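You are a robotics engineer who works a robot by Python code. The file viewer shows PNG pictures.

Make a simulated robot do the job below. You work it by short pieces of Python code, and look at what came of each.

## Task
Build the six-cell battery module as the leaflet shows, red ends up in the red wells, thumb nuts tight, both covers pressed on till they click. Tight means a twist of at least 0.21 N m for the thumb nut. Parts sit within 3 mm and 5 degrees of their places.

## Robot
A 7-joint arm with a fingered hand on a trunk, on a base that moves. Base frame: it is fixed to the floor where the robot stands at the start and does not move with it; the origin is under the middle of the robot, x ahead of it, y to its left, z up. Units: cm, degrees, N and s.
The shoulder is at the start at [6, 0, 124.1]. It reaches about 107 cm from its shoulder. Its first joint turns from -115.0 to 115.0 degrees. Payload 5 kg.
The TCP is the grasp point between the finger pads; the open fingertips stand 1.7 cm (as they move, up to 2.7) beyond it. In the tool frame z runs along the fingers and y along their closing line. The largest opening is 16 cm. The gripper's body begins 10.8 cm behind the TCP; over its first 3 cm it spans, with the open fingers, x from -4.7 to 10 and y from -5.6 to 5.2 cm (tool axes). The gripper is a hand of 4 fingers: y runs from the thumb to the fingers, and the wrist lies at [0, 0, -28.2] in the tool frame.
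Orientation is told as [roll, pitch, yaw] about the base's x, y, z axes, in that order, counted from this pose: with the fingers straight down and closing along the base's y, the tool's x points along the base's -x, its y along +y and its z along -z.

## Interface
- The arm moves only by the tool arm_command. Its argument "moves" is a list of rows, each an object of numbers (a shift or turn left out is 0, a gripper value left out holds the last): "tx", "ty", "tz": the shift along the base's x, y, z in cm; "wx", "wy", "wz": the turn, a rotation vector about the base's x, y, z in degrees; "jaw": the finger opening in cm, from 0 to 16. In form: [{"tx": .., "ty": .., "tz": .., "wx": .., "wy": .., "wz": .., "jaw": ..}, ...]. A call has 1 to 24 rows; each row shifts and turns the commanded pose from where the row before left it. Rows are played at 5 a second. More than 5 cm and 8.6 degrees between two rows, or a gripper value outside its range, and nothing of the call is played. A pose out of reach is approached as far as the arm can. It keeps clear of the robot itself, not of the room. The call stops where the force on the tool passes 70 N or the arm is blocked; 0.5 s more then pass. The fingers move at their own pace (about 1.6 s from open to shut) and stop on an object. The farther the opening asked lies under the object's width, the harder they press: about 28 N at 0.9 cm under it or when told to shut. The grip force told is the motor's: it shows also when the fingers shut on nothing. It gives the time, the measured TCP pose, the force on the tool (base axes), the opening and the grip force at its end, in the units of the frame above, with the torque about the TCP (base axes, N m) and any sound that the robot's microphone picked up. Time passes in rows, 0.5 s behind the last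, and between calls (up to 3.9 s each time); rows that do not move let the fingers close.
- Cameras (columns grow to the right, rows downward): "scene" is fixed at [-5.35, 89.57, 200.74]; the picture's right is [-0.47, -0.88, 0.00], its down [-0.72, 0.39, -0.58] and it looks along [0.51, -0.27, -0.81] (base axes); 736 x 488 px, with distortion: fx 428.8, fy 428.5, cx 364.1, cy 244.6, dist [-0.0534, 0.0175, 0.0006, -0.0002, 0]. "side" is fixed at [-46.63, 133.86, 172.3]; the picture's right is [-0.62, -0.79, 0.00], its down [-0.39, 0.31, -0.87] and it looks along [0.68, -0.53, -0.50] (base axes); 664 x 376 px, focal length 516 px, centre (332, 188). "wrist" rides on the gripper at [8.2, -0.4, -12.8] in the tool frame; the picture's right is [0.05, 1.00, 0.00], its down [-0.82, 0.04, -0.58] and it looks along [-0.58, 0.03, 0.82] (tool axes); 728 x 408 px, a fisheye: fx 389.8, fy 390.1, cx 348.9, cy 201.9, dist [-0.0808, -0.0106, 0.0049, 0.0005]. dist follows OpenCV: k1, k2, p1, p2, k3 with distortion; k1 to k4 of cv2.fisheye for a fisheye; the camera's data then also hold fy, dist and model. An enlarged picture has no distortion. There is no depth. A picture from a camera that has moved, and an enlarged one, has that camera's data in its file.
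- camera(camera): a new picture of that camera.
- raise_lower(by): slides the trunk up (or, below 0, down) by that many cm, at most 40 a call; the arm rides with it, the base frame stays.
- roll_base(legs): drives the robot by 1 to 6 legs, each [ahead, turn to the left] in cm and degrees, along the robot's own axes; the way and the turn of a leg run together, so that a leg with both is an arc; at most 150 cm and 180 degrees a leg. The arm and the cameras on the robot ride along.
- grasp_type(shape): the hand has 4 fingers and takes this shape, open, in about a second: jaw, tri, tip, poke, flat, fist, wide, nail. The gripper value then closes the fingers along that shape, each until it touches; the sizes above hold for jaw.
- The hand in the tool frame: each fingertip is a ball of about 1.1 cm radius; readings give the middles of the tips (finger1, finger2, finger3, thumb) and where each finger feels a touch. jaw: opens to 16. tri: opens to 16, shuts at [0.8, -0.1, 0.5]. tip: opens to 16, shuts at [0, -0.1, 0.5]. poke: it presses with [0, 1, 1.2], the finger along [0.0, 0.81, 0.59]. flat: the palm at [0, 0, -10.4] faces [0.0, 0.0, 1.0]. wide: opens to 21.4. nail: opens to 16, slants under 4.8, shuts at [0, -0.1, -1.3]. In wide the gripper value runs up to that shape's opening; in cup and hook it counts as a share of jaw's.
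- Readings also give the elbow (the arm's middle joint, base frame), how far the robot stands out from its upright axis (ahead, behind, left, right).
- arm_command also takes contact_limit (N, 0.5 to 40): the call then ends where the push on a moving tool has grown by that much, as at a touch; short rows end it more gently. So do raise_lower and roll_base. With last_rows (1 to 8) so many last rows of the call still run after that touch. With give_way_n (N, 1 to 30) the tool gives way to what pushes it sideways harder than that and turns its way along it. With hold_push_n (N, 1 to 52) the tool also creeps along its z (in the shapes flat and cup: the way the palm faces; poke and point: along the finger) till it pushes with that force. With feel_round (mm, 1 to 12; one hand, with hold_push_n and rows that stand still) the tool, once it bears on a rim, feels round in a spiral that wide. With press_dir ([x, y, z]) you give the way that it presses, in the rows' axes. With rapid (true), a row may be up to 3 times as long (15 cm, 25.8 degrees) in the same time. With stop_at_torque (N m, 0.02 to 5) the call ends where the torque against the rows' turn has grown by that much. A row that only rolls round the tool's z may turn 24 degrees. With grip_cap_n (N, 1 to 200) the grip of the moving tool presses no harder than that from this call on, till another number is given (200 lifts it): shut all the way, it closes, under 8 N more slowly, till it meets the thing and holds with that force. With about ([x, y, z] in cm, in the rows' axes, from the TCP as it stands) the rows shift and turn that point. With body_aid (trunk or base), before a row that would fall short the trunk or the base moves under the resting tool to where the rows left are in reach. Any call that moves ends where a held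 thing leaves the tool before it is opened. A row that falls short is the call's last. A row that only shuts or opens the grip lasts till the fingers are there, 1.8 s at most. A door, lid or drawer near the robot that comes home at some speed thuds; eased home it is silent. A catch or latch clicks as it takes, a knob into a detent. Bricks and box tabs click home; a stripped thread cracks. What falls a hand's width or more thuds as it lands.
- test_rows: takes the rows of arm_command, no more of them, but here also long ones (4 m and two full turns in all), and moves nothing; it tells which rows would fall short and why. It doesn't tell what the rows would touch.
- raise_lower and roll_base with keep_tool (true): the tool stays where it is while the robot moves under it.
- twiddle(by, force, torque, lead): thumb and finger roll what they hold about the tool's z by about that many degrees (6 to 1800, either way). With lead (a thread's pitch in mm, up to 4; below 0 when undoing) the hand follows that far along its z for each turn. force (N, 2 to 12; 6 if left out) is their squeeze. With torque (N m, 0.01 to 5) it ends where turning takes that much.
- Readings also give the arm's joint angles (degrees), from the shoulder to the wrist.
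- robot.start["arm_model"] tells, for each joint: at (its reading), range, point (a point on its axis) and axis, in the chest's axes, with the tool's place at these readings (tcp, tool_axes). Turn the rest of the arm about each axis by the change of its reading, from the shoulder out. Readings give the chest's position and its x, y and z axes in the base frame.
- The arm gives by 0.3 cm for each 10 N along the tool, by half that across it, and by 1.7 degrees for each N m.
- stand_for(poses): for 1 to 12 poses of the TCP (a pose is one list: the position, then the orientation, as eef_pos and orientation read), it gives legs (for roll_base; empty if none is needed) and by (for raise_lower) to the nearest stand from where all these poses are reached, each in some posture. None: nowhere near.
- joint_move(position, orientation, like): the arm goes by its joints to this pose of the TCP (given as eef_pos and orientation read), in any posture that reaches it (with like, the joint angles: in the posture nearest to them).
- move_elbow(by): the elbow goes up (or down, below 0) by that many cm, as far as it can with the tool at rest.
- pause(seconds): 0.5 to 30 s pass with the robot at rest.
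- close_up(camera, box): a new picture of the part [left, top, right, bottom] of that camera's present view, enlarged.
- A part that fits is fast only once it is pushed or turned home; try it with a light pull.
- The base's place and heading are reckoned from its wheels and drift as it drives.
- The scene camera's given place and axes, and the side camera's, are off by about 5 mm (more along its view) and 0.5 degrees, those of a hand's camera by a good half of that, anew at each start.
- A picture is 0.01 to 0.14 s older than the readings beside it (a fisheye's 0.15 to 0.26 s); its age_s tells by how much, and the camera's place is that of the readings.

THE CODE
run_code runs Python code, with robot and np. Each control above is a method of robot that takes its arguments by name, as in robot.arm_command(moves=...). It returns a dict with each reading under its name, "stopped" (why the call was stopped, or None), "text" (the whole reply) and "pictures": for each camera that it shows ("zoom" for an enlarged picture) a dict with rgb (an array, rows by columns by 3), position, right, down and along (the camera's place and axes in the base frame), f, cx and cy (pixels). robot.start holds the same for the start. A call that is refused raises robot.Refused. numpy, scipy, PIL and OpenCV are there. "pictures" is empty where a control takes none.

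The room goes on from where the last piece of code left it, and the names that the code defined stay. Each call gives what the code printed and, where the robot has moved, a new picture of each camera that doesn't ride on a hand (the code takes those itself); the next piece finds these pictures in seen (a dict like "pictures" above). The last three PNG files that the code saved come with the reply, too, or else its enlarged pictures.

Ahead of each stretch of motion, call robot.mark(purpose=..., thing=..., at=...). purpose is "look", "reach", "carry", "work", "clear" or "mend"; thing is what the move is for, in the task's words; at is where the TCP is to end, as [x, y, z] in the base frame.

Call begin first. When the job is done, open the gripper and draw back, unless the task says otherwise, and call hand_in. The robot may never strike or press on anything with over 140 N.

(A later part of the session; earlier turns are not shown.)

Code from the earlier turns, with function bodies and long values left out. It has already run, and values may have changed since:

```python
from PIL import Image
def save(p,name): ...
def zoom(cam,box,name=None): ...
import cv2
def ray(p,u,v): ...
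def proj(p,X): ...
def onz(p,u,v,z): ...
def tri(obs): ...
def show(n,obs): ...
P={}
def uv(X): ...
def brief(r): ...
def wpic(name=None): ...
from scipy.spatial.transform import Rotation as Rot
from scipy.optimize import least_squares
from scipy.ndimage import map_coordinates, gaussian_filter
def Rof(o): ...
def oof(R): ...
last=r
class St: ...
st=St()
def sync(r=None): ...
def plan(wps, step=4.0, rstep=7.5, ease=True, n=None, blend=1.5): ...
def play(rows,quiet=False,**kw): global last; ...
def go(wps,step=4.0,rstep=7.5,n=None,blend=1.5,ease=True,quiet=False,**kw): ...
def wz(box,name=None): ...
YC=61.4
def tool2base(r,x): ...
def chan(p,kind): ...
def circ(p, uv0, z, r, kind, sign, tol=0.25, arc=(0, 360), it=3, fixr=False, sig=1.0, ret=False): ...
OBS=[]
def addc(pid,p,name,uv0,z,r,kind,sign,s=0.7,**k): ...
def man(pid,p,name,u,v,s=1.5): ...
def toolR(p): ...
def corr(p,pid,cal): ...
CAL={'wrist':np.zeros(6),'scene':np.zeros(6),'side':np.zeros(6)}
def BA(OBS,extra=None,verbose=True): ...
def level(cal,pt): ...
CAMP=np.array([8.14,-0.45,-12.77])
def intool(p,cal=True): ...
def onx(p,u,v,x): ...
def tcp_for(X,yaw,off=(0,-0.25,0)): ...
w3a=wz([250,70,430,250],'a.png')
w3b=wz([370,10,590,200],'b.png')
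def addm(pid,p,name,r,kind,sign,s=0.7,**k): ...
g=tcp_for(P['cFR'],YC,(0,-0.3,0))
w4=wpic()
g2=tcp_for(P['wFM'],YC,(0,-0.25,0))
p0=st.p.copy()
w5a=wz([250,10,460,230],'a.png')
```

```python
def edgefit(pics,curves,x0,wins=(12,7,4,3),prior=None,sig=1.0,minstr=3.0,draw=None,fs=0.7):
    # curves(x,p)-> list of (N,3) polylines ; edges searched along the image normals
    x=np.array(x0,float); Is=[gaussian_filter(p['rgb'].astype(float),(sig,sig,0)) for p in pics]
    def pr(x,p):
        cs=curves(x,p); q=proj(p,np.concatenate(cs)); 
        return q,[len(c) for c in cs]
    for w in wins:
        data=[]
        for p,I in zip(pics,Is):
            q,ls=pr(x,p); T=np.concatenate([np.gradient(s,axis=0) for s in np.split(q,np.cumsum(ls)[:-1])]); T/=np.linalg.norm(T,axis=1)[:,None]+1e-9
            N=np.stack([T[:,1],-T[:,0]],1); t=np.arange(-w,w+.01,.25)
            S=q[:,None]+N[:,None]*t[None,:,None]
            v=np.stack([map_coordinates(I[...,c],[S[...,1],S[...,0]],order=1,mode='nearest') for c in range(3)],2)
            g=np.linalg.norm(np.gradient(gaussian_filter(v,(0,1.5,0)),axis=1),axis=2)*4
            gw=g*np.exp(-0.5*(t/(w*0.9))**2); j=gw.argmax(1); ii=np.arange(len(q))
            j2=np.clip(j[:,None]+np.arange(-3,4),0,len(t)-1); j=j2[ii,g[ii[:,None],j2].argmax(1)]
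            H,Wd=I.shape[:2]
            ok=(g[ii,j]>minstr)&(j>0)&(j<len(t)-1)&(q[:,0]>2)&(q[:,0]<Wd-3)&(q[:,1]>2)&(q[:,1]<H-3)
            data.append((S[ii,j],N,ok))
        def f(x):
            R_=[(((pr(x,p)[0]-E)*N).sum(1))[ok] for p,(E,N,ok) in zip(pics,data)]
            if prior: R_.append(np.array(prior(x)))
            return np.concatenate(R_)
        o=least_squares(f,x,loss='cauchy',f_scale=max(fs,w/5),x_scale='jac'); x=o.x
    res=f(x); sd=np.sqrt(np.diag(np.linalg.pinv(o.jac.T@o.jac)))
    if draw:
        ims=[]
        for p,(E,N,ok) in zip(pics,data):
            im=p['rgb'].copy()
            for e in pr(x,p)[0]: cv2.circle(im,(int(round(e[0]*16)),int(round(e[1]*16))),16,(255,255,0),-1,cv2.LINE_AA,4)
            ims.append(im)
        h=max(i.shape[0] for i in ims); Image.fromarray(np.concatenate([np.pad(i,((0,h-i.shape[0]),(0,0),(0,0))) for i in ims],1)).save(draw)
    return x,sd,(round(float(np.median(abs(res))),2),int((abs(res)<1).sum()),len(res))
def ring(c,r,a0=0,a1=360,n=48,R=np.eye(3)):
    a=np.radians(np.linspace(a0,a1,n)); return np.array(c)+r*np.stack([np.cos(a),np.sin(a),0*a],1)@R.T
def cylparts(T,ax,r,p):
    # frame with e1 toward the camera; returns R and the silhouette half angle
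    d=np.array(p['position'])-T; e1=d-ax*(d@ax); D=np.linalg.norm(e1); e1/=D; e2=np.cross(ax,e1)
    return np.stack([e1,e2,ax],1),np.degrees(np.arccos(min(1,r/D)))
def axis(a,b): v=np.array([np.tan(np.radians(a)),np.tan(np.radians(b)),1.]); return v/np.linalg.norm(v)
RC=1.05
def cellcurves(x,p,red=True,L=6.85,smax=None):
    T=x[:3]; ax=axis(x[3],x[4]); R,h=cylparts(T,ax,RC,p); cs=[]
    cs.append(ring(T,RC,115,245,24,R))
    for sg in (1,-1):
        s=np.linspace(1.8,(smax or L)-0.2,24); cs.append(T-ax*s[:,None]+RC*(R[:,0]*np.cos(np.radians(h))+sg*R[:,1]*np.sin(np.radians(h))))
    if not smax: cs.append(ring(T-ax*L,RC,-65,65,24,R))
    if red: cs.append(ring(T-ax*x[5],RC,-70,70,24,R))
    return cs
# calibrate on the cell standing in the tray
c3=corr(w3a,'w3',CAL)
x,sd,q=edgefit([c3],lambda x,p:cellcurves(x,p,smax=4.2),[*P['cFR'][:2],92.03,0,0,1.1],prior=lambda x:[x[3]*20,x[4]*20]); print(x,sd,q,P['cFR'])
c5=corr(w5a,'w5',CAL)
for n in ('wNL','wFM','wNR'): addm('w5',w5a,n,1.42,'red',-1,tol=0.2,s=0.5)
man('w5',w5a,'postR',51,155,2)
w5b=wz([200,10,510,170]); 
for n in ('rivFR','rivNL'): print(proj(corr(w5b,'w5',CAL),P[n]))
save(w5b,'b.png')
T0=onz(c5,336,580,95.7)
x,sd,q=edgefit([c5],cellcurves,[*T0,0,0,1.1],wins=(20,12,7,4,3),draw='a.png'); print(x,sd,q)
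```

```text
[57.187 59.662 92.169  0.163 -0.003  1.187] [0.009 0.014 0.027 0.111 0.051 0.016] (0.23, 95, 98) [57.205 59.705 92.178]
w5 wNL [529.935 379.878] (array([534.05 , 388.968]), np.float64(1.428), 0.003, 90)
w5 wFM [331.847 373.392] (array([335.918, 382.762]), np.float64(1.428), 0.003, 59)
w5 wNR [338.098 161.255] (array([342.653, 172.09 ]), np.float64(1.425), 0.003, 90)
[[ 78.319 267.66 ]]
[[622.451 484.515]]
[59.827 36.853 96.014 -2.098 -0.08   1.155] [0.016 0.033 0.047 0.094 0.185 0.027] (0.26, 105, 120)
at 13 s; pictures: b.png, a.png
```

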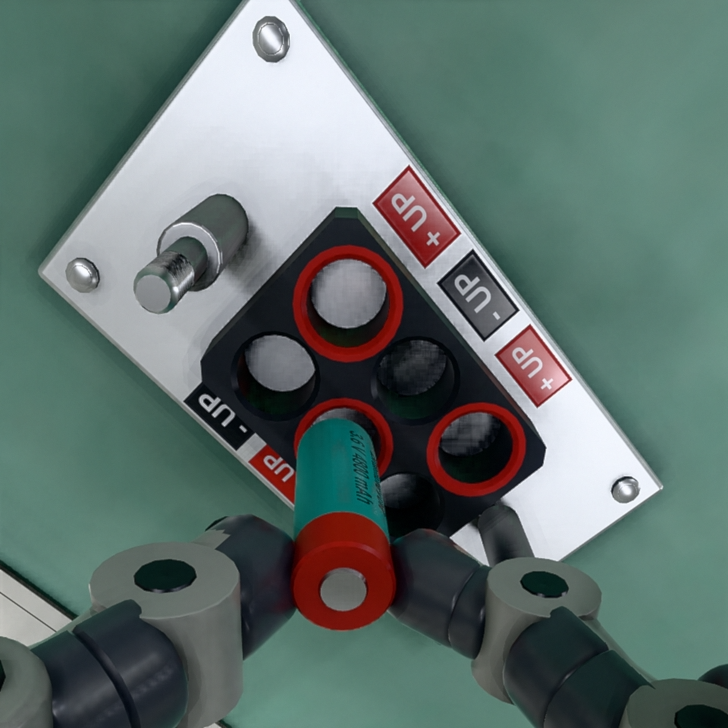

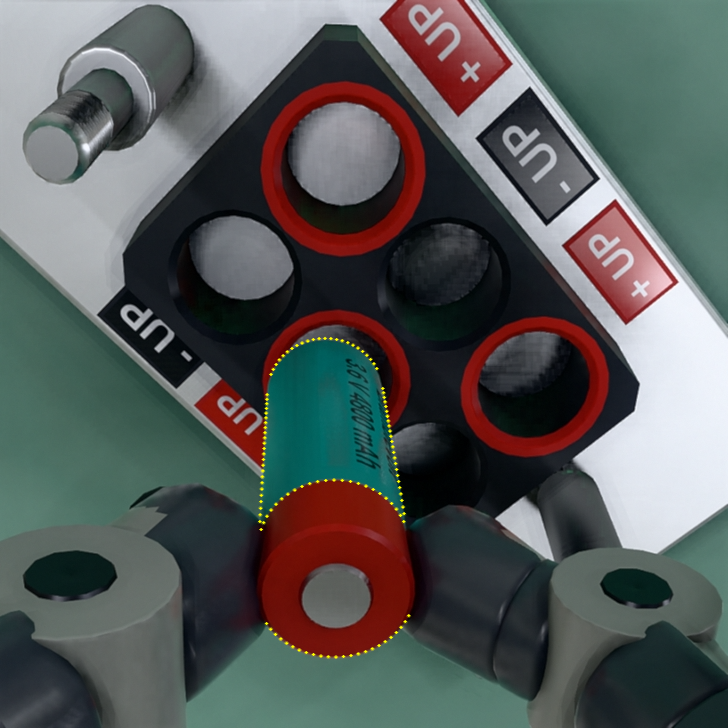

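```python
man('w5',w5b,'rivFR',82,274,1.5); man('w5',w5b,'rivNL',625,490,1.5); man('w5',w5b,'rivNR',271,38,1.5)
BA(OBS,level,verbose=False); print(CAL['wrist'],CAL['w5'])
for n in ['wNL','wFM','wNR','postL','postR','rivNL','rivFR','rivNR','rivFL','cFR','cNM','cNL','cNR','cFM','cFL']: print(n,P[n],uv(P[n]))
c5=corr(w5a,'w5',CAL)
for L in (6.75,6.85,6.95):
    x,sd,q=edgefit([c5],lambda x,p:cellcurves(x,p,L=L),[*T0,-2,0,1.1],wins=(12,7,4,3)); print(L,x,sd,q, x[:3]-axis(*x[3:5])*L)
x,sd,q=edgefit([c5],lambda x,p:cellcurves(x,p,smax=6.7),[*T0,-2,0,1.1],wins=(12,7,4,3)); print(x,sd,q)
w5c=wz([315,80,375,140],'a.png')
s5b=zoom('side',[355,170,385,200],'b.png')
s5c=zoom('scene',[400,225,430,260],'c.png')
```

```text
[ 0.225  0.229 -0.075  0.015  0.135  0.134] [-0.002 -0.035 -0.013 -0.014 -0.006 -0.004]
wNL [56.353 38.787 88.026] [65.011 21.299 88.026]
wFM [59.738 37.039 88.025] [67.765 18.665 88.025]
wNR [57.987 33.654 88.026] [65.13  15.912 88.026]
postL [56.582 42.567 94.54 ] [66.298 24.86  94.54 ]
postR [60.368 30.751 94.537] [66.594 12.456 94.537]
rivNL [52.428 43.092 85.932] [62.462 26.536 85.932]
rivFR [64.481 30.155 85.932] [70.372 10.723 85.932]
rivNR [57.248 27.859 85.932] [62.784 10.562 85.932]
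rivFL [59.64  45.376 85.929] [70.025 26.691 85.929]
cFR [56.918 59.592 92.324] [71.427 41.097 92.324]
cNM [50.789 62.475 92.347] [66.362 45.594 92.347]
cNL [49.4   66.855 92.341] [66.266 50.188 92.341]
cNR [52.173 58.096 92.35 ] [66.453 41.002 92.35 ]
cFM [55.544 63.979 92.344] [71.348 45.694 92.344]
cFL [54.147 68.359 92.346] [71.245 50.289 92.346]
6.75 [59.556 36.734 96.038 -2.125  0.057  1.153] [0.016 0.033 0.047 0.09  0.183 0.026] (0.22, 109, 120) [59.806 36.727 89.292]
6.85 [59.545 36.71  96.067 -2.293 -0.326  1.138] [0.016 0.033 0.047 0.091 0.183 0.027] (0.25, 108, 120) [59.819 36.749 89.223]
6.95 [59.535 36.688 96.094 -2.451 -0.7    1.126] [0.017 0.036 0.051 0.094 0.193 0.029] (0.27, 107, 120) [59.832 36.773 89.15 ]
[59.523 36.679 96.052 -4.653 -4.225  1.182] [0.034 0.072 0.097 0.338 0.826 0.054] (0.26, 75, 96)
at 13 s; pictures: a.png, b.png, c.png
```

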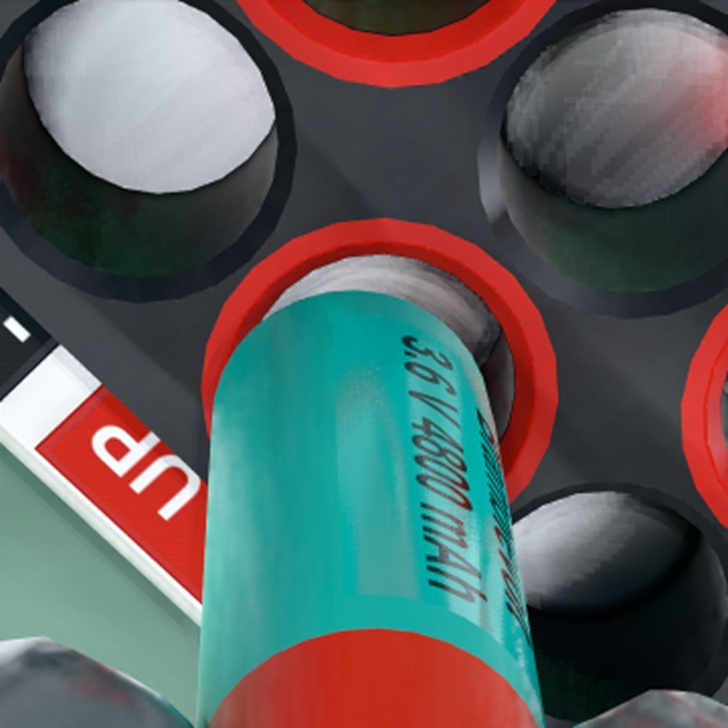

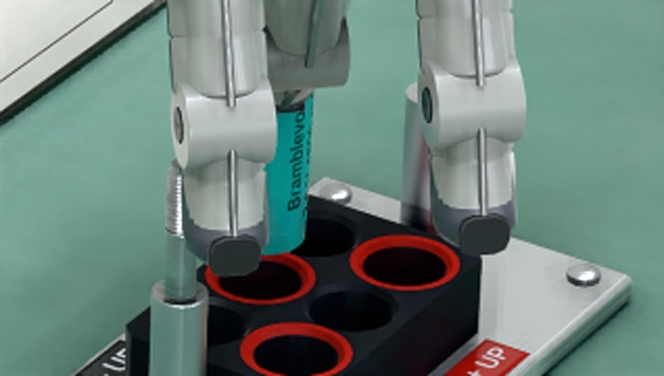

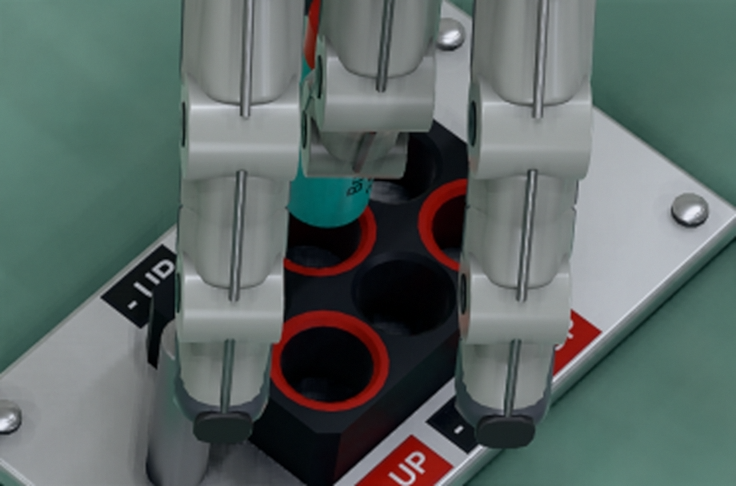

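```python
def overlay(p,polys,name,col=(255,255,0)):
    im=p['rgb'].copy()
    for c in polys:
        for e in proj(p,np.atleast_2d(c)):
            if np.all(np.abs(e)<5000): cv2.circle(im,(int(round(e[0]*16)),int(round(e[1]*16))),14,col,-1,cv2.LINE_AA,4)
    Image.fromarray(im).save(name)
x,sd,q=edgefit([c5],lambda x,p:cellcurves(x,p,L=6.85),[*T0,-2,0,1.1],wins=(12,7,4,3)); xc=x
for p,pid,nm in ((s5b,'side','a.png'),(s5c,'scene','b.png'),(w5c,'w5','c.png')):
    pc=corr(p,pid,CAL); overlay(pc,cellcurves(x,pc)+[ring(P[n],1.42,n=30) for n in('wNL','wFM','wNR')],nm)
```

```text
at 13 s; pictures: a.png, b.png, c.png
```

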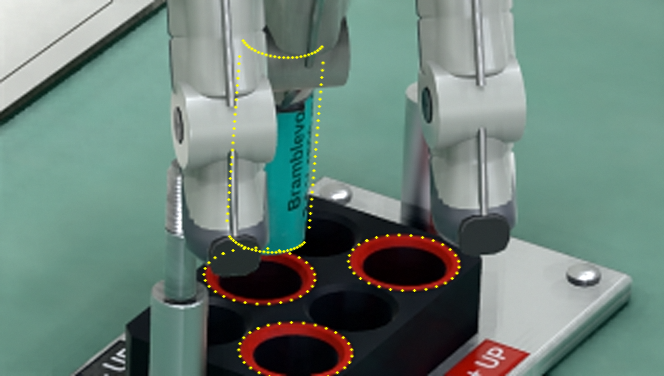

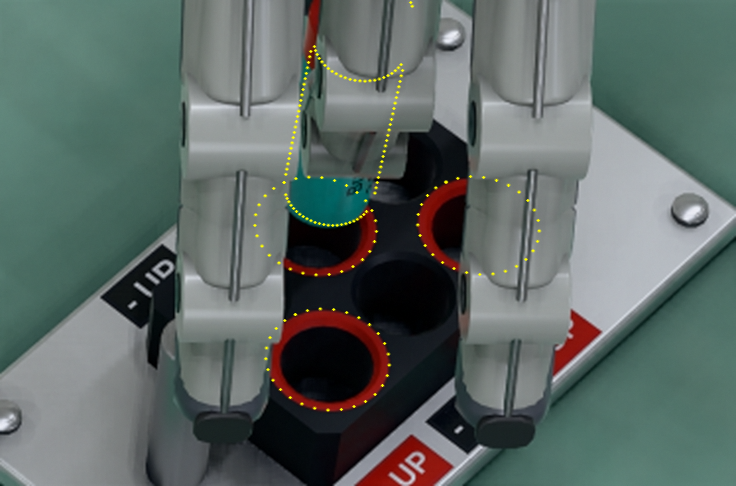

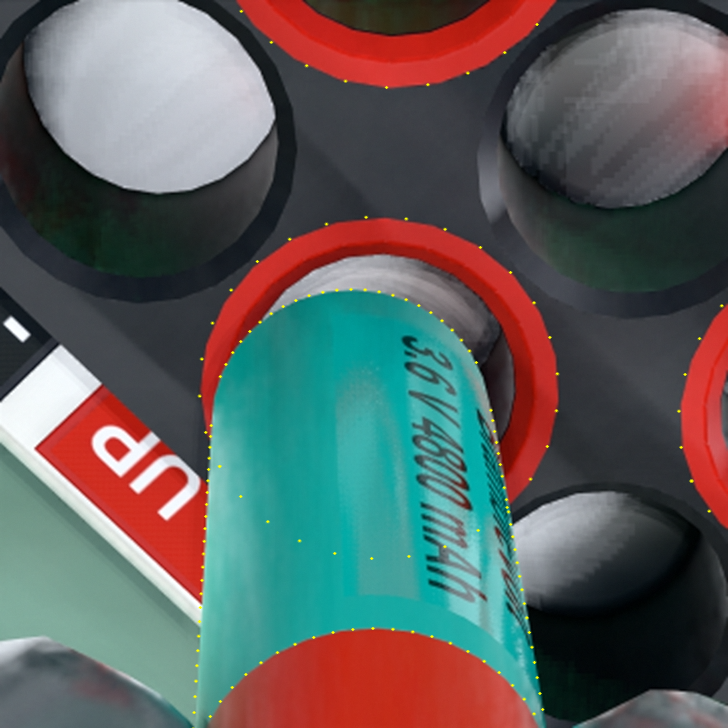

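```python
cs5=corr(s5b,'side',CAL); cs5['id']='side'; cc5=corr(s5c,'scene',CAL); cc5['id']='scene'; c5c=corr(w5c,'w5',CAL); c5c['id']='w2'; c5['id']='w'
def cc2(x,p):
    T=x[:3]; ax=axis(x[3],x[4]); rt,rr,L=x[6:9]; R,h=cylparts(T,ax,rt,p); cs=[]
    sil=lambda sg,a,b: T-ax*np.linspace(a,b,24)[:,None]+rt*(R[:,0]*np.cos(np.radians(h))+sg*R[:,1]*np.sin(np.radians(h)))
    if p['id']=='w': return [ring(T,rr,115,245,24,R),sil(1,1.8,6.6),sil(-1,1.8,6.6),ring(T-ax*L,rt,-65,65,24,R),ring(T-ax*x[5],rr,-70,70,24,R)]
    if p['id']=='w2': return [sil(1,1.8,6.6),sil(-1,1.8,6.6),ring(T-ax*L,rt,-65,65,24,R),ring(T-ax*x[5],rr,-60,60,24,R)]
    if p['id']=='side': return [sil(1,2.8,6.6),ring(T-ax*L,rt,0,70,16,R)]
    if p['id']=='scene': return [ring(T-ax*L,rt,-60,70,24,R)]
x,sd,q=edgefit([c5,c5c,cs5,cc5],cc2,[*xc,1.04,1.05,6.85],wins=(6,4,3,3),draw='a.png'); print(x,sd,q,x[:3]-axis(*x[3:5])*x[8])
xj=x
```

```text
[59.678 36.993 95.661 -1.344  1.849  1.275  1.066  1.06   6.505] [0.016 0.033 0.049 0.145 0.32  0.026 0.003 0.006 0.053] (0.48, 214, 279) [59.83  36.783 89.161]
at 13 s; pictures: none, as the robot has not moved
```

```python
def tcp_of(p,pid):
    Rt=toolR(p); e=CAL.get(pid,np.zeros(6)); return np.array(p['position'])-Rt@CAMP+e[:3]
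def rot_to_vertical(ax):
    v=np.cross(ax,[0,0,1.]); s=np.linalg.norm(v); return Rot.from_rotvec(v/(s+1e-12)*np.arcsin(s)).as_matrix()
def target(B,dR,Bnew,tcp):
    return st.p+(np.array(Bnew)+dR@(tcp-B)-tcp), dR@st.R
B=np.array([59.825,36.77,89.17]); dR=rot_to_vertical(axis(-1.9,0.5)); tcp=tcp_of(w5a,'w5'); print(tcp)
p1,R1=target(B,dR,[*P['wFM'][:2],88.4],tcp)
rows=plan([(p1,R1)],n=2)+[dict(tz=-0.5)]*6
r=play(rows,contact_limit=4)
w6a=wz([250,10,460,230],'a.png')
```

```text
[59.838 37.077 95.655]
{'stopped': "stopped in row 8: the force on the tool changed by as much as was asked; the commanded pose now lies on the row's line, as far along as the tool got", 'time_s': 15.3, 'eef_pos': [60.01, 37.35, 92.2], 'orientation': [1.6, 0.7, 61.5], 'contact_force': [0.4, 1.5, -0.5], 'moment': [0.06, -0.04, -0.03], 'finger_gap': 1.43, 'grip_force': 11.9, 'fingertips': [[2.97, 9.49, 0.59], [0.05, 1.7, 0.59], [-2.96, 9.39, 0.41], [-0.05, -2.03, 0.42]], 'joint angles': [-21.7, 32.5, 3.3, 123.2, -8.3, 29.5, -113.7]}
  > touch: [-, [0.17, 1.11, 0.59], -, [0.13, -1.04, 0.44]]
  > joints allow a turn about the tool's z of: [360.0, -100.0]
  > stopped in row 8: the force on the tool changed by as much as was asked; the commanded pose now lies on the row's line, as far along as the tool got
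  meas-cmd [ 0.077 -0.013  0.372] [-0.333 -0.227 -0.056]
at 15 s; pictures: scene, side, a.png
```

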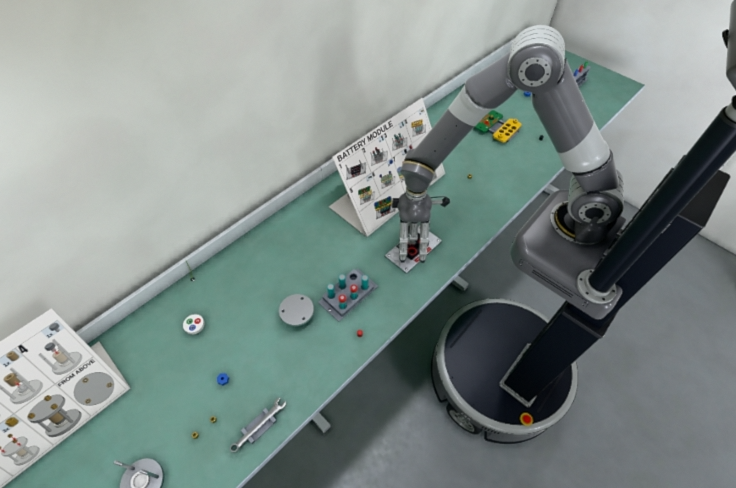

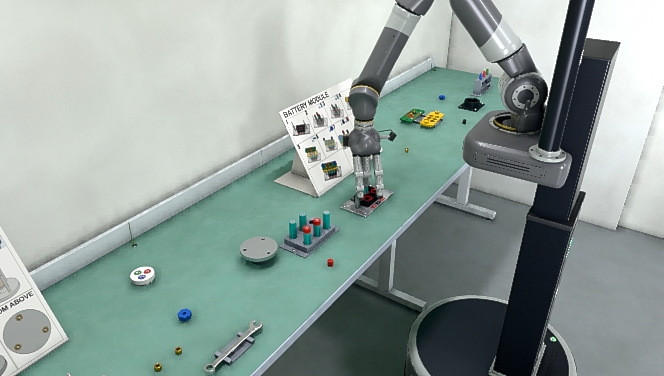

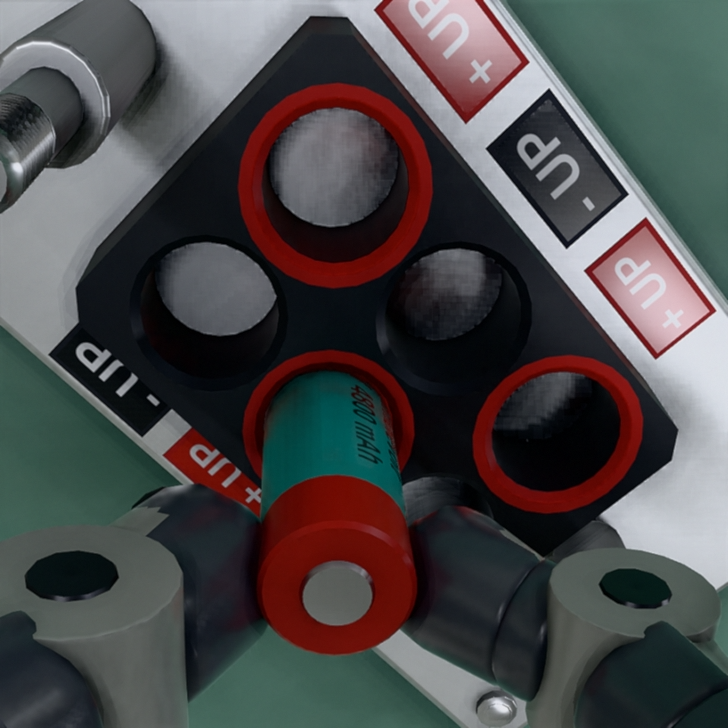

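```python
robot.mark(purpose='clear',thing='cell, red end up',at=[st.p[0],st.p[1],97])
r=play([dict(jaw=3.3)],quiet=True)
YP=76.4
g=tcp_for(P['cNM'],YP,(0.03,0.07,0)); print(g)
robot.mark(purpose='reach',thing='second cell, red end up',at=[g[0],g[1],92.2])
p0=st.p.copy()
r=go([([p0[0],p0[1],94.5],None),([p0[0],p0[1],98],[0,0,64]),([g[0],g[1],98],[0,0,YP]),([g[0],g[1],92.25],None)],step=3.5,blend=1.5)
w7=wpic('c.png'); w7a=wz([250,70,430,250],'a.png'); 
zoom('side',[335,160,400,220],'b.png')
def grasp_check(p,pid,name,red,want=(0.03,0.07)):
    pc=corr(p,pid,CAL); q=proj(pc,P[name])[0]
    o=circ(pc,q,P[name][2],0.45 if red else 0.8,'G' if red else 'R',-1,tol=0.2)
    c=onz(pc,*o[0],P[name][2]); Rt=toolR(p); t=Rt.T@(c-tcp_of(p,pid)); print('cell top in tool',t,o)
    return Rt@np.array([t[0]-want[0],t[1]-want[1],0]),t
d,t=grasp_check(w7a,'w7','cNM',True); print(d)
```

```text
[50.864 62.488 92.347]
{'stopped': None, 'time_s': 19.9, 'eef_pos': [50.95, 62.44, 92.42], 'orientation': [0.2, 0.0, 76.3], 'contact_force': [-0.3, -0.5, 0.4], 'moment': [-0.01, 0.0, -0.01], 'finger_gap': 3.26, 'grip_force': 0.0, 'fingertips': [[3.0, 12.37, -1.36], [0.04, 2.68, 0.69], [-2.97, 12.29, -1.32], [0.0, -2.92, 0.41]], 'joint angles': [-44.4, 47.4, 6.6, 91.3, -19.7, 48.6, -104.8]}
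  > joints allow a turn about the tool's z of: [350.0, -90.0]
  meas-cmd [ 0.086 -0.048  0.17 ] [ 0.047  0.194 -0.1  ]
cell top in tool [0.058 0.134 0.055] (array([396.9 , 477.28]), np.float64(0.45), 0.001, 82)
[-0.069 -0.012  0.   ]
at 20 s; pictures: scene, side, c.png, a.png, b.png
```

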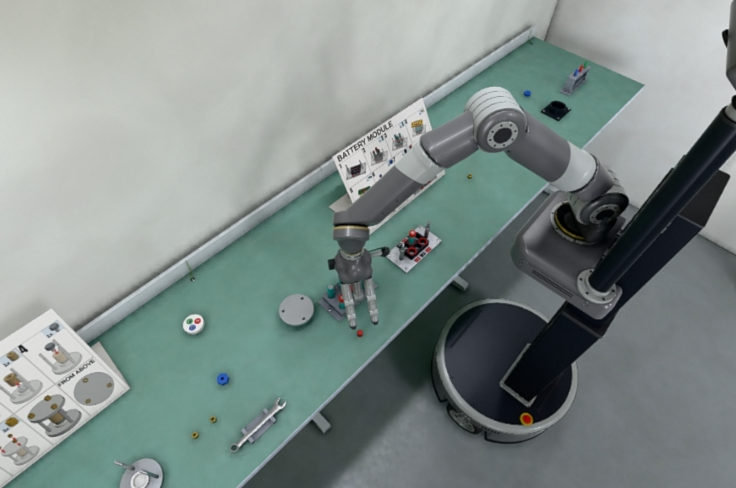

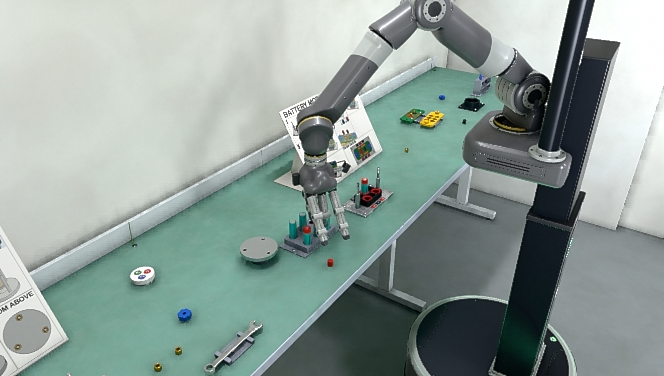

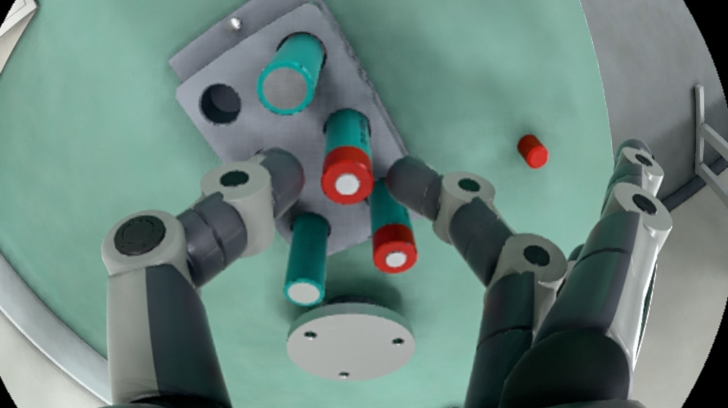

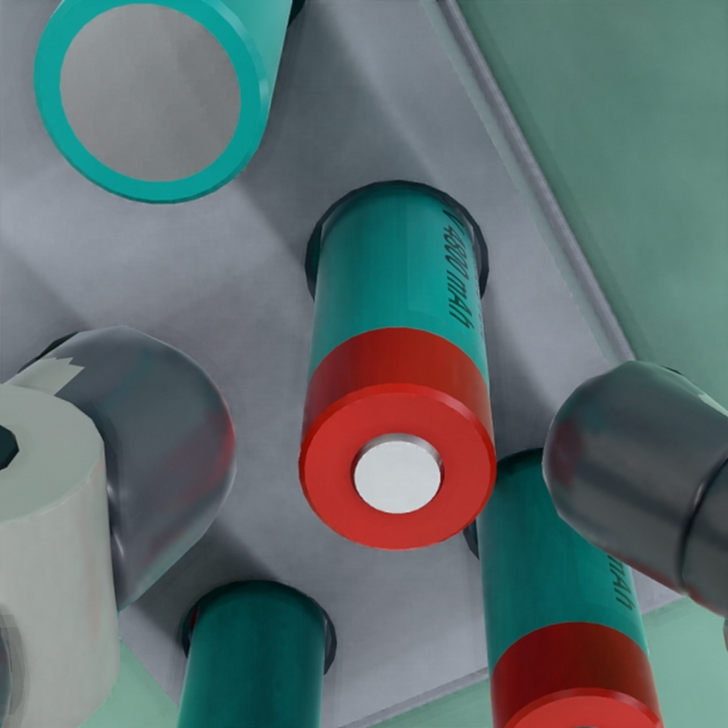

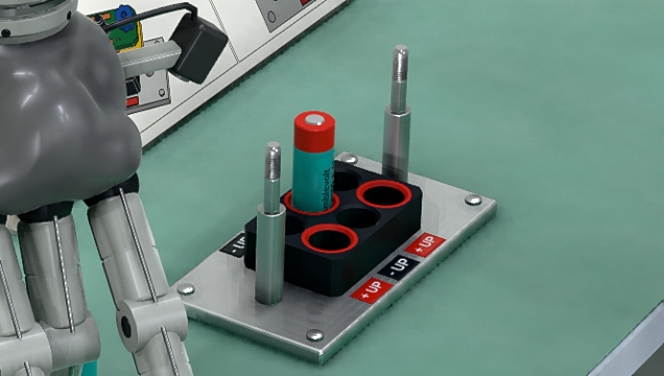

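```python
r=play([dict(tx=float(d[0]),ty=float(d[1]),tz=-0.3),dict(jaw=0.0)],grip_cap_n=12)
YM=106.4
g2=tcp_for(P['wNR'],YM,(0.05,0.07,0)); print(g2)
robot.mark(purpose='carry',thing='second cell, red end up',at=[g2[0],g2[1],92.3])
p0=st.p.copy()
r=go([([p0[0],p0[1],96],None),([p0[0],p0[1],103],[0,0,YP+4]),([g2[0],g2[1],103],[0,0,YM]),([g2[0],g2[1],95.5],None)],step=3.5,blend=2.0)
w8=wpic('c.png'); w8a=wz([250,10,460,230],'a.png')
s8=zoom('side',[350,160,395,205],'b.png'); e8=zoom('scene',[395,215,440,265])
```

```text
{'stopped': None, 'time_s': 21.6, 'eef_pos': [50.82, 62.54, 92.1], 'orientation': [0.2, 0.0, 76.3], 'contact_force': [0.0, -0.1, -1.0], 'moment': [-0.01, 0.0, 0.05], 'finger_gap': 1.83, 'grip_force': 12.4, 'fingertips': [[3.0, 11.17, -0.48], [0.07, 1.8, 0.58], [-2.99, 11.04, -0.28], [-0.02, -2.06, 0.3]], 'joint angles': [-44.5, 47.8, 6.6, 91.4, -19.6, 48.1, -104.4]}
  > touch: [-, [0.03, 1.01, 0.55], -, [0.02, -1.16, 0.5]]
  > joints allow a turn about the tool's z of: [350.0, -90.0]
  meas-cmd [0.025 0.064 0.15 ] [ 0.047  0.194 -0.1  ]
[58.04  33.722 88.026]
{'stopped': None, 'time_s': 25.3, 'eef_pos': [57.91, 33.62, 95.65], 'orientation': [0.5, -0.1, 106.1], 'contact_force': [-0.6, 0.3, -0.1], 'moment': [-0.01, -0.01, -0.03], 'finger_gap': 1.83, 'grip_force': 12.3, 'fingertips': [[2.97, 9.51, 0.4], [0.07, 1.8, 0.58], [-2.95, 9.45, 0.34], [-0.02, -2.06, 0.3]], 'joint angles': [-15.3, 24.4, 9.4, 131.1, -15.9, 29.6, -152.0]}
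  > touch: [-, [-0.04, 1.07, 0.49], -, [-0.02, -1.08, 0.38]]
  > joints allow a turn about the tool's z of: [360.0, -50.0]
  meas-cmd [-0.13  -0.102  0.15 ] [-0.044  0.508 -0.3  ]
at 25 s; pictures: scene, side, c.png, a.png, b.png
```

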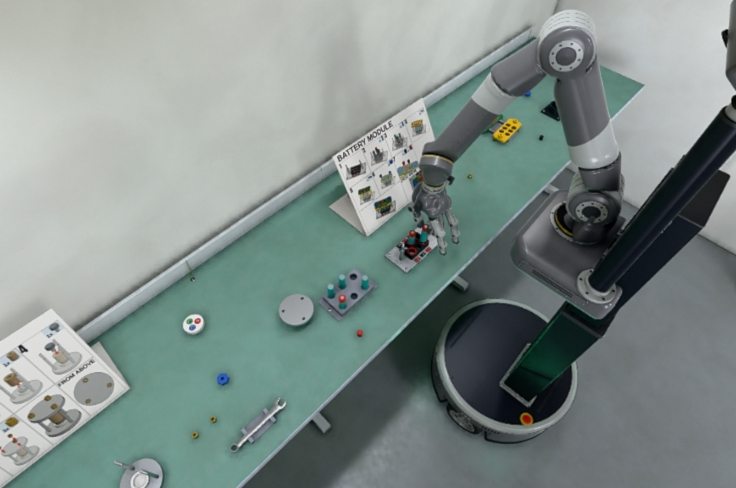

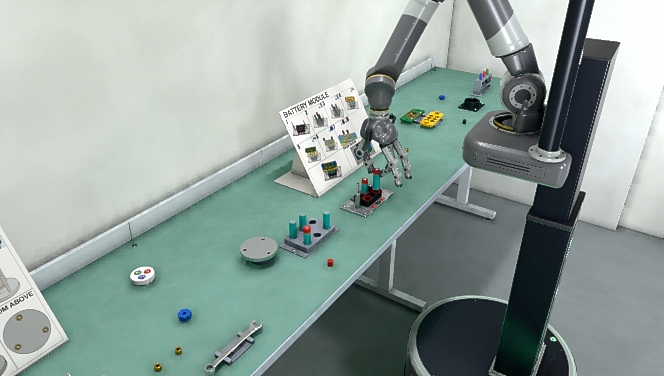

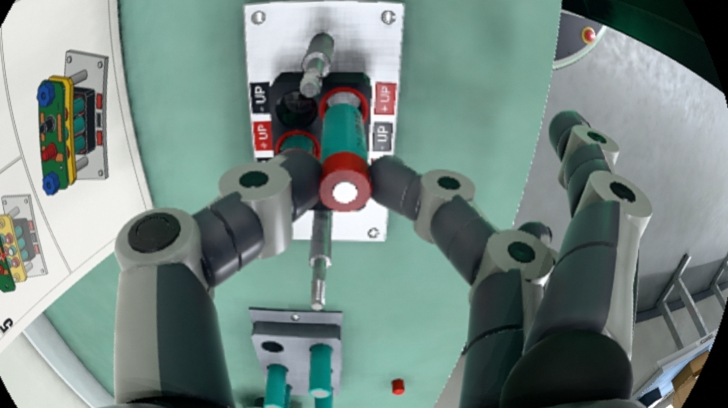

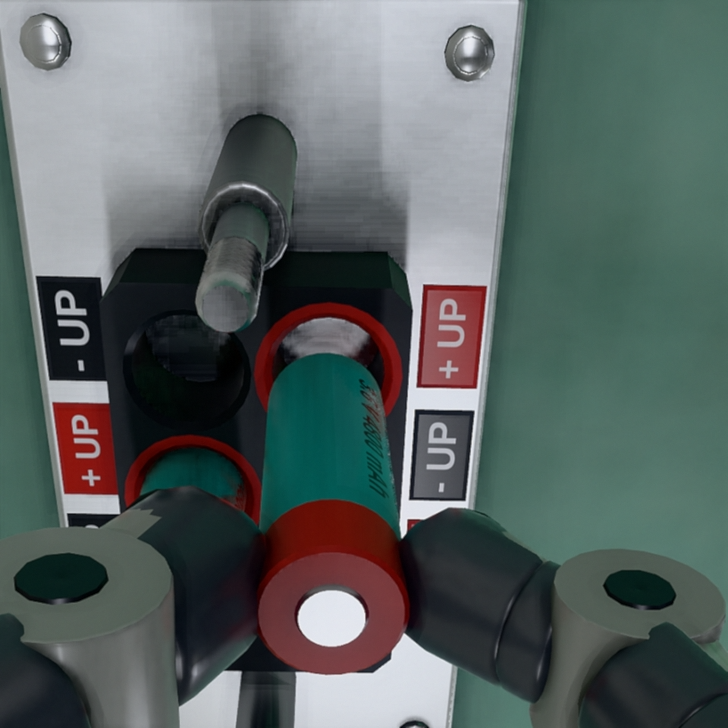

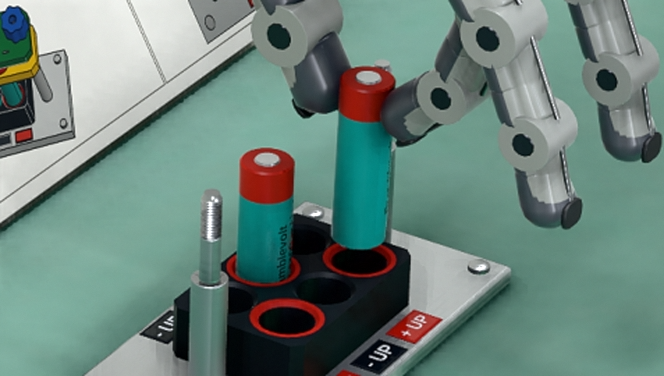

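```python
addm('w8',w8a,'wNR',1.42,'red',-1,tol=0.2,s=0.5)
man('w8',w8a,'rivFR',45,41,1.5); man('w8',w8a,'rivNR',469,53,1.5); man('w8',w8a,'postR',226,303,2)
man('w8',w8,'postL',318,305,1); man('w8',w8,'rivNL',373,233,1)
BA(OBS,level,verbose=False); print(CAL['wrist'],CAL['w8'])
for n in ['wNL','wFM','wNR','postL','postR','cNL','cNR','cFM','cFL']: print(n,P[n],uv(P[n]))
def cam(p,pid,tag): q=corr(p,pid,CAL); q['id']=tag; return q
def cc3(x,p,red=True,rt=1.05,rr=1.05,L=6.85,sb=1.15):
    if len(x)>5: rt,rr,L,sb=x[5:9]
    T=x[:3]; ax=axis(x[3],x[4]); R,h=cylparts(T,ax,rt,p); cs=[]
    sil=lambda sg,a,b: T-ax*np.linspace(a,b,24)[:,None]+rt*(R[:,0]*np.cos(np.radians(h))+sg*R[:,1]*np.sin(np.radians(h)))
    cs=[sil(1,1.8,5.4),sil(-1,1.8,5.4),ring(T-ax*L,rt,-65,65,24,R),ring(T-ax*(sb if red else L-sb),rr,-60,60,24,R)]
    if p['id'] in('w','side'): cs.append(ring(T,rr,115,245,24,R))
    return cs
pics=[cam(w8a,'w8','w'),cam(s8,'side','side'),cam(e8,'scene','scene')]
T0=onz(pics[0],334,600,95.9)
x,sd,q=edgefit(pics,cc3,[*T0,0,0],wins=(14,10,6,4,3)); print(x,sd,q,x[:3]-axis(*x[3:5])*6.85)
x2,sd,q=edgefit(pics,cc3,[*x,1.05,1.05,6.85,1.15],wins=(5,4,3),draw='a.png'); print(x2,sd,q,x2[:3]-axis(*x2[3:5])*x2[7])
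x3,sd,q=edgefit(pics[:1],cc3,x,wins=(5,4,3)); print(x3,sd,q,x3[:3]-axis(*x3[3:5])*6.85)
```

```text
w8 wNR [325.818 392.084] (array([327.761, 375.524]), np.float64(1.398), 0.003, 62)
[ 0.207 -0.021 -0.056 -0.047 -0.06   0.2  ] [ 0.001  0.018  0.07  -0.01   0.021  0.019]
wNL [56.598 38.725 87.907] [65.229 21.17  87.907]
wFM [59.993 36.965 87.906] [67.989 18.522 87.906]
wNR [58.232 33.568 87.906] [65.341 15.761 87.906]
postL [56.818 42.486 94.414] [66.502 24.715 94.414]
postR [60.597 30.621 94.413] [66.777 12.266 94.413]
cNL [49.644 66.879 92.289] [66.507 50.142 92.289]
cNR [52.418 58.079 92.288] [66.683 40.916 92.288]
cFM [55.808 63.982 92.289] [71.602 45.622 92.289]
cFL [54.414 68.373 92.292] [71.504 50.228 92.292]
[58.143 33.655 95.817 -0.679 -0.871] [0.009 0.008 0.009 0.106 0.09 ] (0.79, 201, 324) [58.224 33.76  88.968]
[58.133 33.705 95.819 -0.719 -0.393  1.055  1.044  6.818  1.266] [0.005 0.005 0.013 0.076 0.081 0.003 0.007 0.017 0.022] (0.45, 223, 320) [58.219 33.752 89.001]
[58.182 33.564 95.989 -0.472 -1.193] [0.006 0.016 0.024 0.076 0.087] (0.26, 109, 120) [58.238 33.706 89.141]
at 25 s; pictures: none, as the robot has not moved
```

```python
w8b=wz([250,10,460,230]); s8b=zoom('side',[350,160,395,205]); 
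print(w8b['position'],w8a['position'],w8b['age_s'],w8a['age_s'],w8b['f'],w8a['f'])
for p in (w8a,w8b):
    pc=corr(p,'w8',CAL); print(circ(pc,(327,375),P['wNR'][2],1.42,'red',-1,tol=0.2), circ(pc,(331,617),95.9,0.45,'G',-1,tol=0.2))
for p in (s8,s8b):
    pc=corr(p,'side',CAL); print(circ(pc,(368,77),95.9,0.45,'G',-1,tol=0.2))
BA(OBS,level)
```

```text
[ 60.75  25.93 108.27] [ 60.75  25.93 108.27] 0.212 0.212 1123.0 1123.0
(array([327.761, 375.489]), np.float64(1.412), 0.003, 62) (array([331.279, 618.417]), np.float64(0.457), 0.003, 90)
(array([327.755, 375.494]), np.float64(1.412), 0.003, 62) (array([331.288, 618.416]), np.float64(0.457), 0.003, 90)
(array([368.142,  76.681]), np.float64(0.479), 0.022, 59)
(array([368.16 ,  76.621]), np.float64(0.477), 0.021, 61)
cost 20.567907429220817 139 []
scene [-0.48  -0.208 -0.413 -0.318 -0.282  0.425] 
side [ 0.144 -0.319 -0.361 -0.054  0.201 -0.   ] 
w1 [ 0.007  0.019 -0.01   0.022 -0.005 -0.039] 
w2 [-0.023  0.011 -0.006  0.006  0.016 -0.007] 
w3 [ 0.028  0.017  0.015 -0.018 -0.029  0.029] 
w5 [-0.012 -0.102 -0.063 -0.01  -0.021 -0.012] 
w8 [ 0.001  0.018  0.07  -0.01   0.021  0.019] 
wrist [ 0.207 -0.021 -0.056 -0.047 -0.06   0.2  ] [0.075 0.066 0.24  0.101 0.13  0.107]
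brass [76.71   0.652 86.217] [ 73.773 -21.033  86.217] [0.29 0.31 0.53]
cFL [54.414 68.373 92.292] [71.504 50.228 92.292] [0.08 0.08 0.26]
cFM [55.808 63.982 92.289] [71.602 45.622 92.289] [0.07 0.07 0.26]
cFR [57.181 59.575 92.267] [71.675 41.007 92.267] [0.06 0.06 0.25]
cNL [49.644 66.879 92.289] [66.507 50.142 92.289] [0.07 0.08 0.25]
cNM [51.034 62.478 92.289] [66.598 45.526 92.289] [0.07 0.07 0.25]
cNR [52.418 58.079 92.288] [66.683 40.916 92.288] [0.06 0.06 0.25]
gL [ 97.467 -19.892  86.478] [ 87.885 -46.601  86.478] [0.49 0.54 0.46]
gR [101.665 -31.657  86.475] [ 88.591 -59.073  86.475] [0.51 0.59 0.46]
lfBL [69.956 47.739 85.376] [80.588 26.045 85.376] [0.12 0.1  0.3 ]
lfBR [82.677  7.664 85.372] [ 81.477 -15.991  85.372] [0.18 0.15 0.31]
lfTL [ 84.266  52.357 111.466] [ 95.621  26.435 111.466] [0.53 0.31 0.47]
lfTR [ 96.497  12.605 111.461] [ 96.13  -15.153 111.461] [0.61 0.5  0.47]
nutR [107.579 -54.176  86.378] [ 87.906 -82.345  86.378] [0.74 0.93 0.6 ]
postL [56.818 42.486 94.414] [66.502 24.715 94.414] [0.06 0.07 0.25]
postR [60.597 30.621 94.413] [66.777 12.266 94.413] [0.05 0.05 0.25]
redcap [40.016 66.258 86.735] [57.096 52.264 86.735] [0.09 0.09 0.27]
rivFL [59.913 45.329 85.808] [70.273 26.569 85.808] [0.07 0.07 0.26]
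rivFR [64.731 30.061 85.811] [70.585 10.561 85.811] [0.06 0.05 0.26]
rivNL [52.679 43.047 85.808] [62.69  26.422 85.808] [0.06 0.06 0.26]
rivNR [57.487 27.778 85.809] [62.991 10.417 85.809] [0.06 0.05 0.26]
trayriv [51.084 70.665 85.406] [68.957 53.367 85.406] [0.11 0.1  0.28]
trayriv2 [55.779 55.805 85.4  ] [69.266 37.786 85.4  ] [0.07 0.07 0.28]
wFM [59.993 36.965 87.906] [67.989 18.522 87.906] [0.05 0.05 0.25]
wNL [56.598 38.725 87.907] [65.229 21.17  87.907] [0.06 0.05 0.25]
wNR [58.232 33.568 87.906] [65.341 15.761 87.906] [0.05 0.05 0.25]
yL [ 88.694 -22.876  87.828] [ 78.627 -46.987  87.828] [0.42 0.49 0.43]
yR [ 93.197 -34.437  87.828] [ 79.682 -59.35   87.828] [0.44 0.54 0.43]
at 25 s; pictures: 074_zoom.png, 075_zoom.png
```

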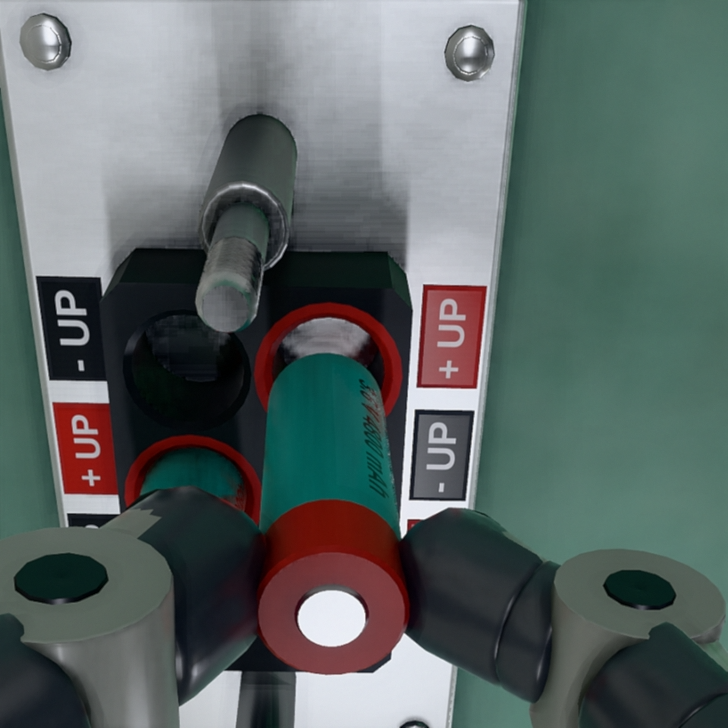

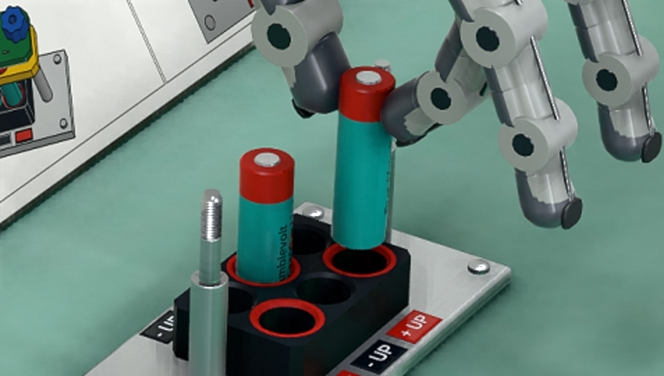

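```python
B=np.array([58.222,33.745,89.0]); dR=rot_to_vertical(axis(-0.65,-0.65)); tcp=tcp_of(w8a,'w8'); print(tcp)
p1,R1=target(B,dR,[*P['wNR'][:2],88.3],tcp)
rows=plan([(p1,R1)],n=2)+[dict(tz=-0.5)]*5+[dict(tz=-0.25)]*3
r=play(rows,contact_limit=4)
w9a=wz([250,10,460,230],'a.png'); zoom('side',[350,160,395,205],'b.png')
```

```text
[57.954 33.595 95.563]
{'stopped': "stopped in row 10: the force on the tool changed by as much as was asked; the commanded pose now lies on the row's line, as far along as the tool got", 'time_s': 27.7, 'eef_pos': [58.06, 33.54, 92.4], 'orientation': [0.8, 0.3, 106.1], 'contact_force': [-0.1, 0.1, 0.9], 'moment': [-0.02, 0.04, 0.0], 'finger_gap': 1.84, 'grip_force': 12.0, 'fingertips': [[2.97, 9.51, 0.4], [0.07, 1.8, 0.58], [-2.95, 9.45, 0.34], [-0.02, -2.06, 0.3]], 'joint angles': [-16.3, 29.4, 8.1, 130.2, -16.9, 25.3, -149.1]}
  > touch: [-, [-0.04, 0.93, 0.56], -, [0.0, -1.09, 0.35]]
  > joints allow a turn about the tool's z of: [360.0, -60.0]
  > stopped in row 10: the force on the tool changed by as much as was asked; the commanded pose now lies on the row's line, as far along as the tool got
  meas-cmd [-0.065 -0.08   0.846] [ 0.136  0.032 -0.303]
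at 28 s; pictures: scene, side, a.png, b.png
```

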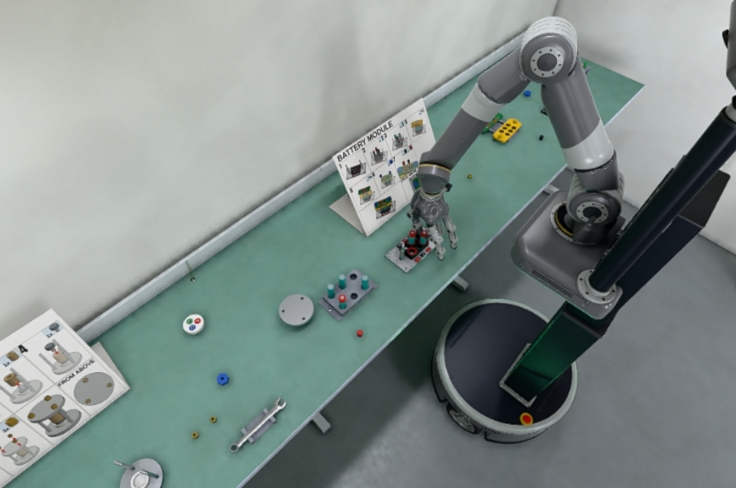

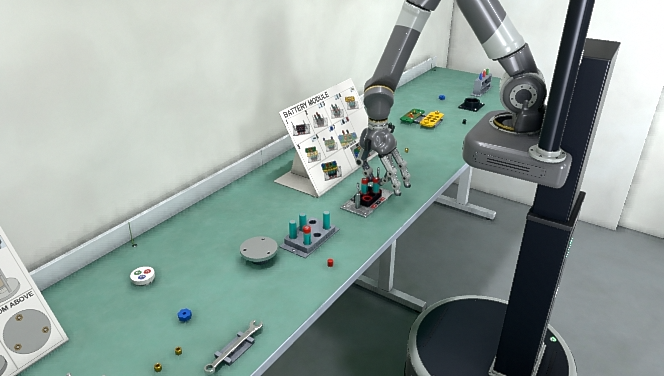

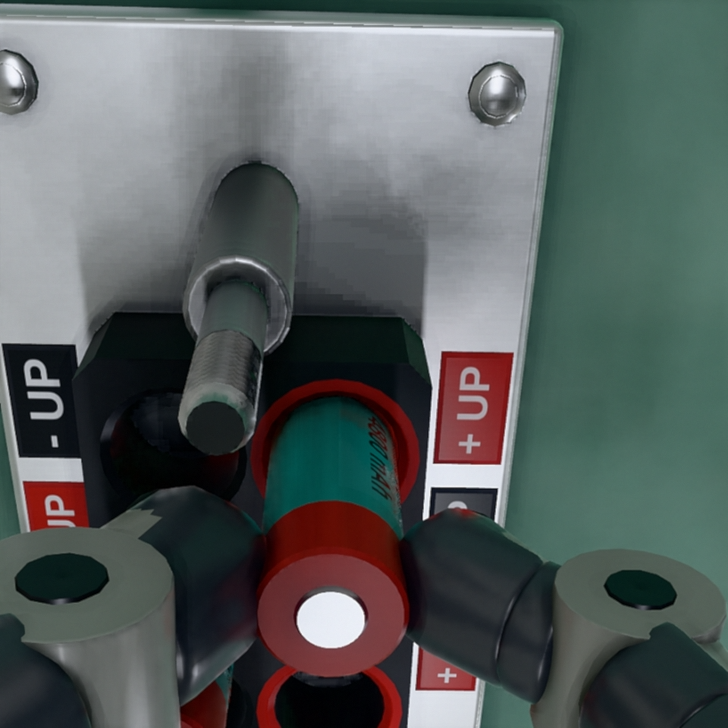

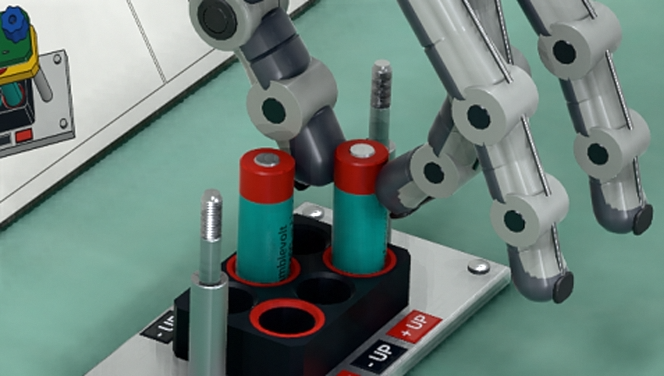

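```python
def tcp_avg(p,r):
    return 0.5*(np.array(p['position'])-toolR(p)@CAMP+np.array(r['eef_pos']))
def grasp_check(p,name,red,want=(0.0,-0.1)):
    pc=corr(p,'x',CAL); pc['position']=pc['position']+(tcp_avg(p,last)-tcp_of(p,'x')); q=proj(pc,P[name])[0]
    o=circ(pc,q,P[name][2],0.45 if red else 0.8,'G' if red else 'R',-1,tol=0.25)
    c=onz(pc,*o[0],P[name][2]); Rt=toolR(p); t=Rt.T@(c-tcp_avg(p,last)); print('cell top in tool',t,o)
    return Rt@np.array([t[0]-want[0],t[1]-want[1],0]),t
def release_and_reach(name,thing,prev,yaw=YP,zg=92.0,opening=3.3):
    robot.mark(purpose='clear',thing=prev,at=[st.p[0],st.p[1],98])
    if opening: play([dict(jaw=opening)],quiet=True)
    g=tcp_for(P[name],yaw,(0.0,-0.1,0))
    robot.mark(purpose='reach',thing=thing,at=[g[0],g[1],zg])
    p0=st.p.copy(); y0=oof(st.R)[2]
    return go([([p0[0],p0[1],95],None),([p0[0],p0[1],98.3],[0,0,y0+(yaw-y0)*0.08],3.3),([g[0],g[1],98],[0,0,yaw]),([g[0],g[1],zg],None)],step=3.5,blend=1.5)
r=release_and_reach('cNL','third cell, red end up','second cell, red end up',zg=92.1)
w10a=wz([250,70,430,250],'a.png'); zoom('side',[350,160,395,205],'b.png')
d,t=grasp_check(w10a,'cNL',True); print(d)
```

```text
{'stopped': None, 'time_s': 32.7, 'eef_pos': [49.53, 66.95, 91.99], 'orientation': [0.4, 0.0, 76.8], 'contact_force': [-0.2, -0.1, 0.4], 'moment': [0.02, 0.03, 0.01], 'finger_gap': 3.31, 'grip_force': 0.2, 'fingertips': [[3.02, 12.47, -1.44], [-0.05, 2.74, 0.62], [-3.02, 12.38, -1.52], [-0.02, -2.9, 0.43]], 'joint angles': [-48.1, 52.3, 5.4, 82.0, -19.6, 53.6, -105.7]}
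  > joints allow a turn about the tool's z of: [340.0, -80.0]
  meas-cmd [-0.017  0.047 -0.11 ] [0.093 0.389 0.4  ]
cell top in tool [ 0.106 -0.163 -0.335] (array([392.243, 488.296]), np.float64(0.454), 0.002, 74)
[ 0.037 -0.117 -0.   ]
at 33 s; pictures: scene, side, a.png, b.png
```

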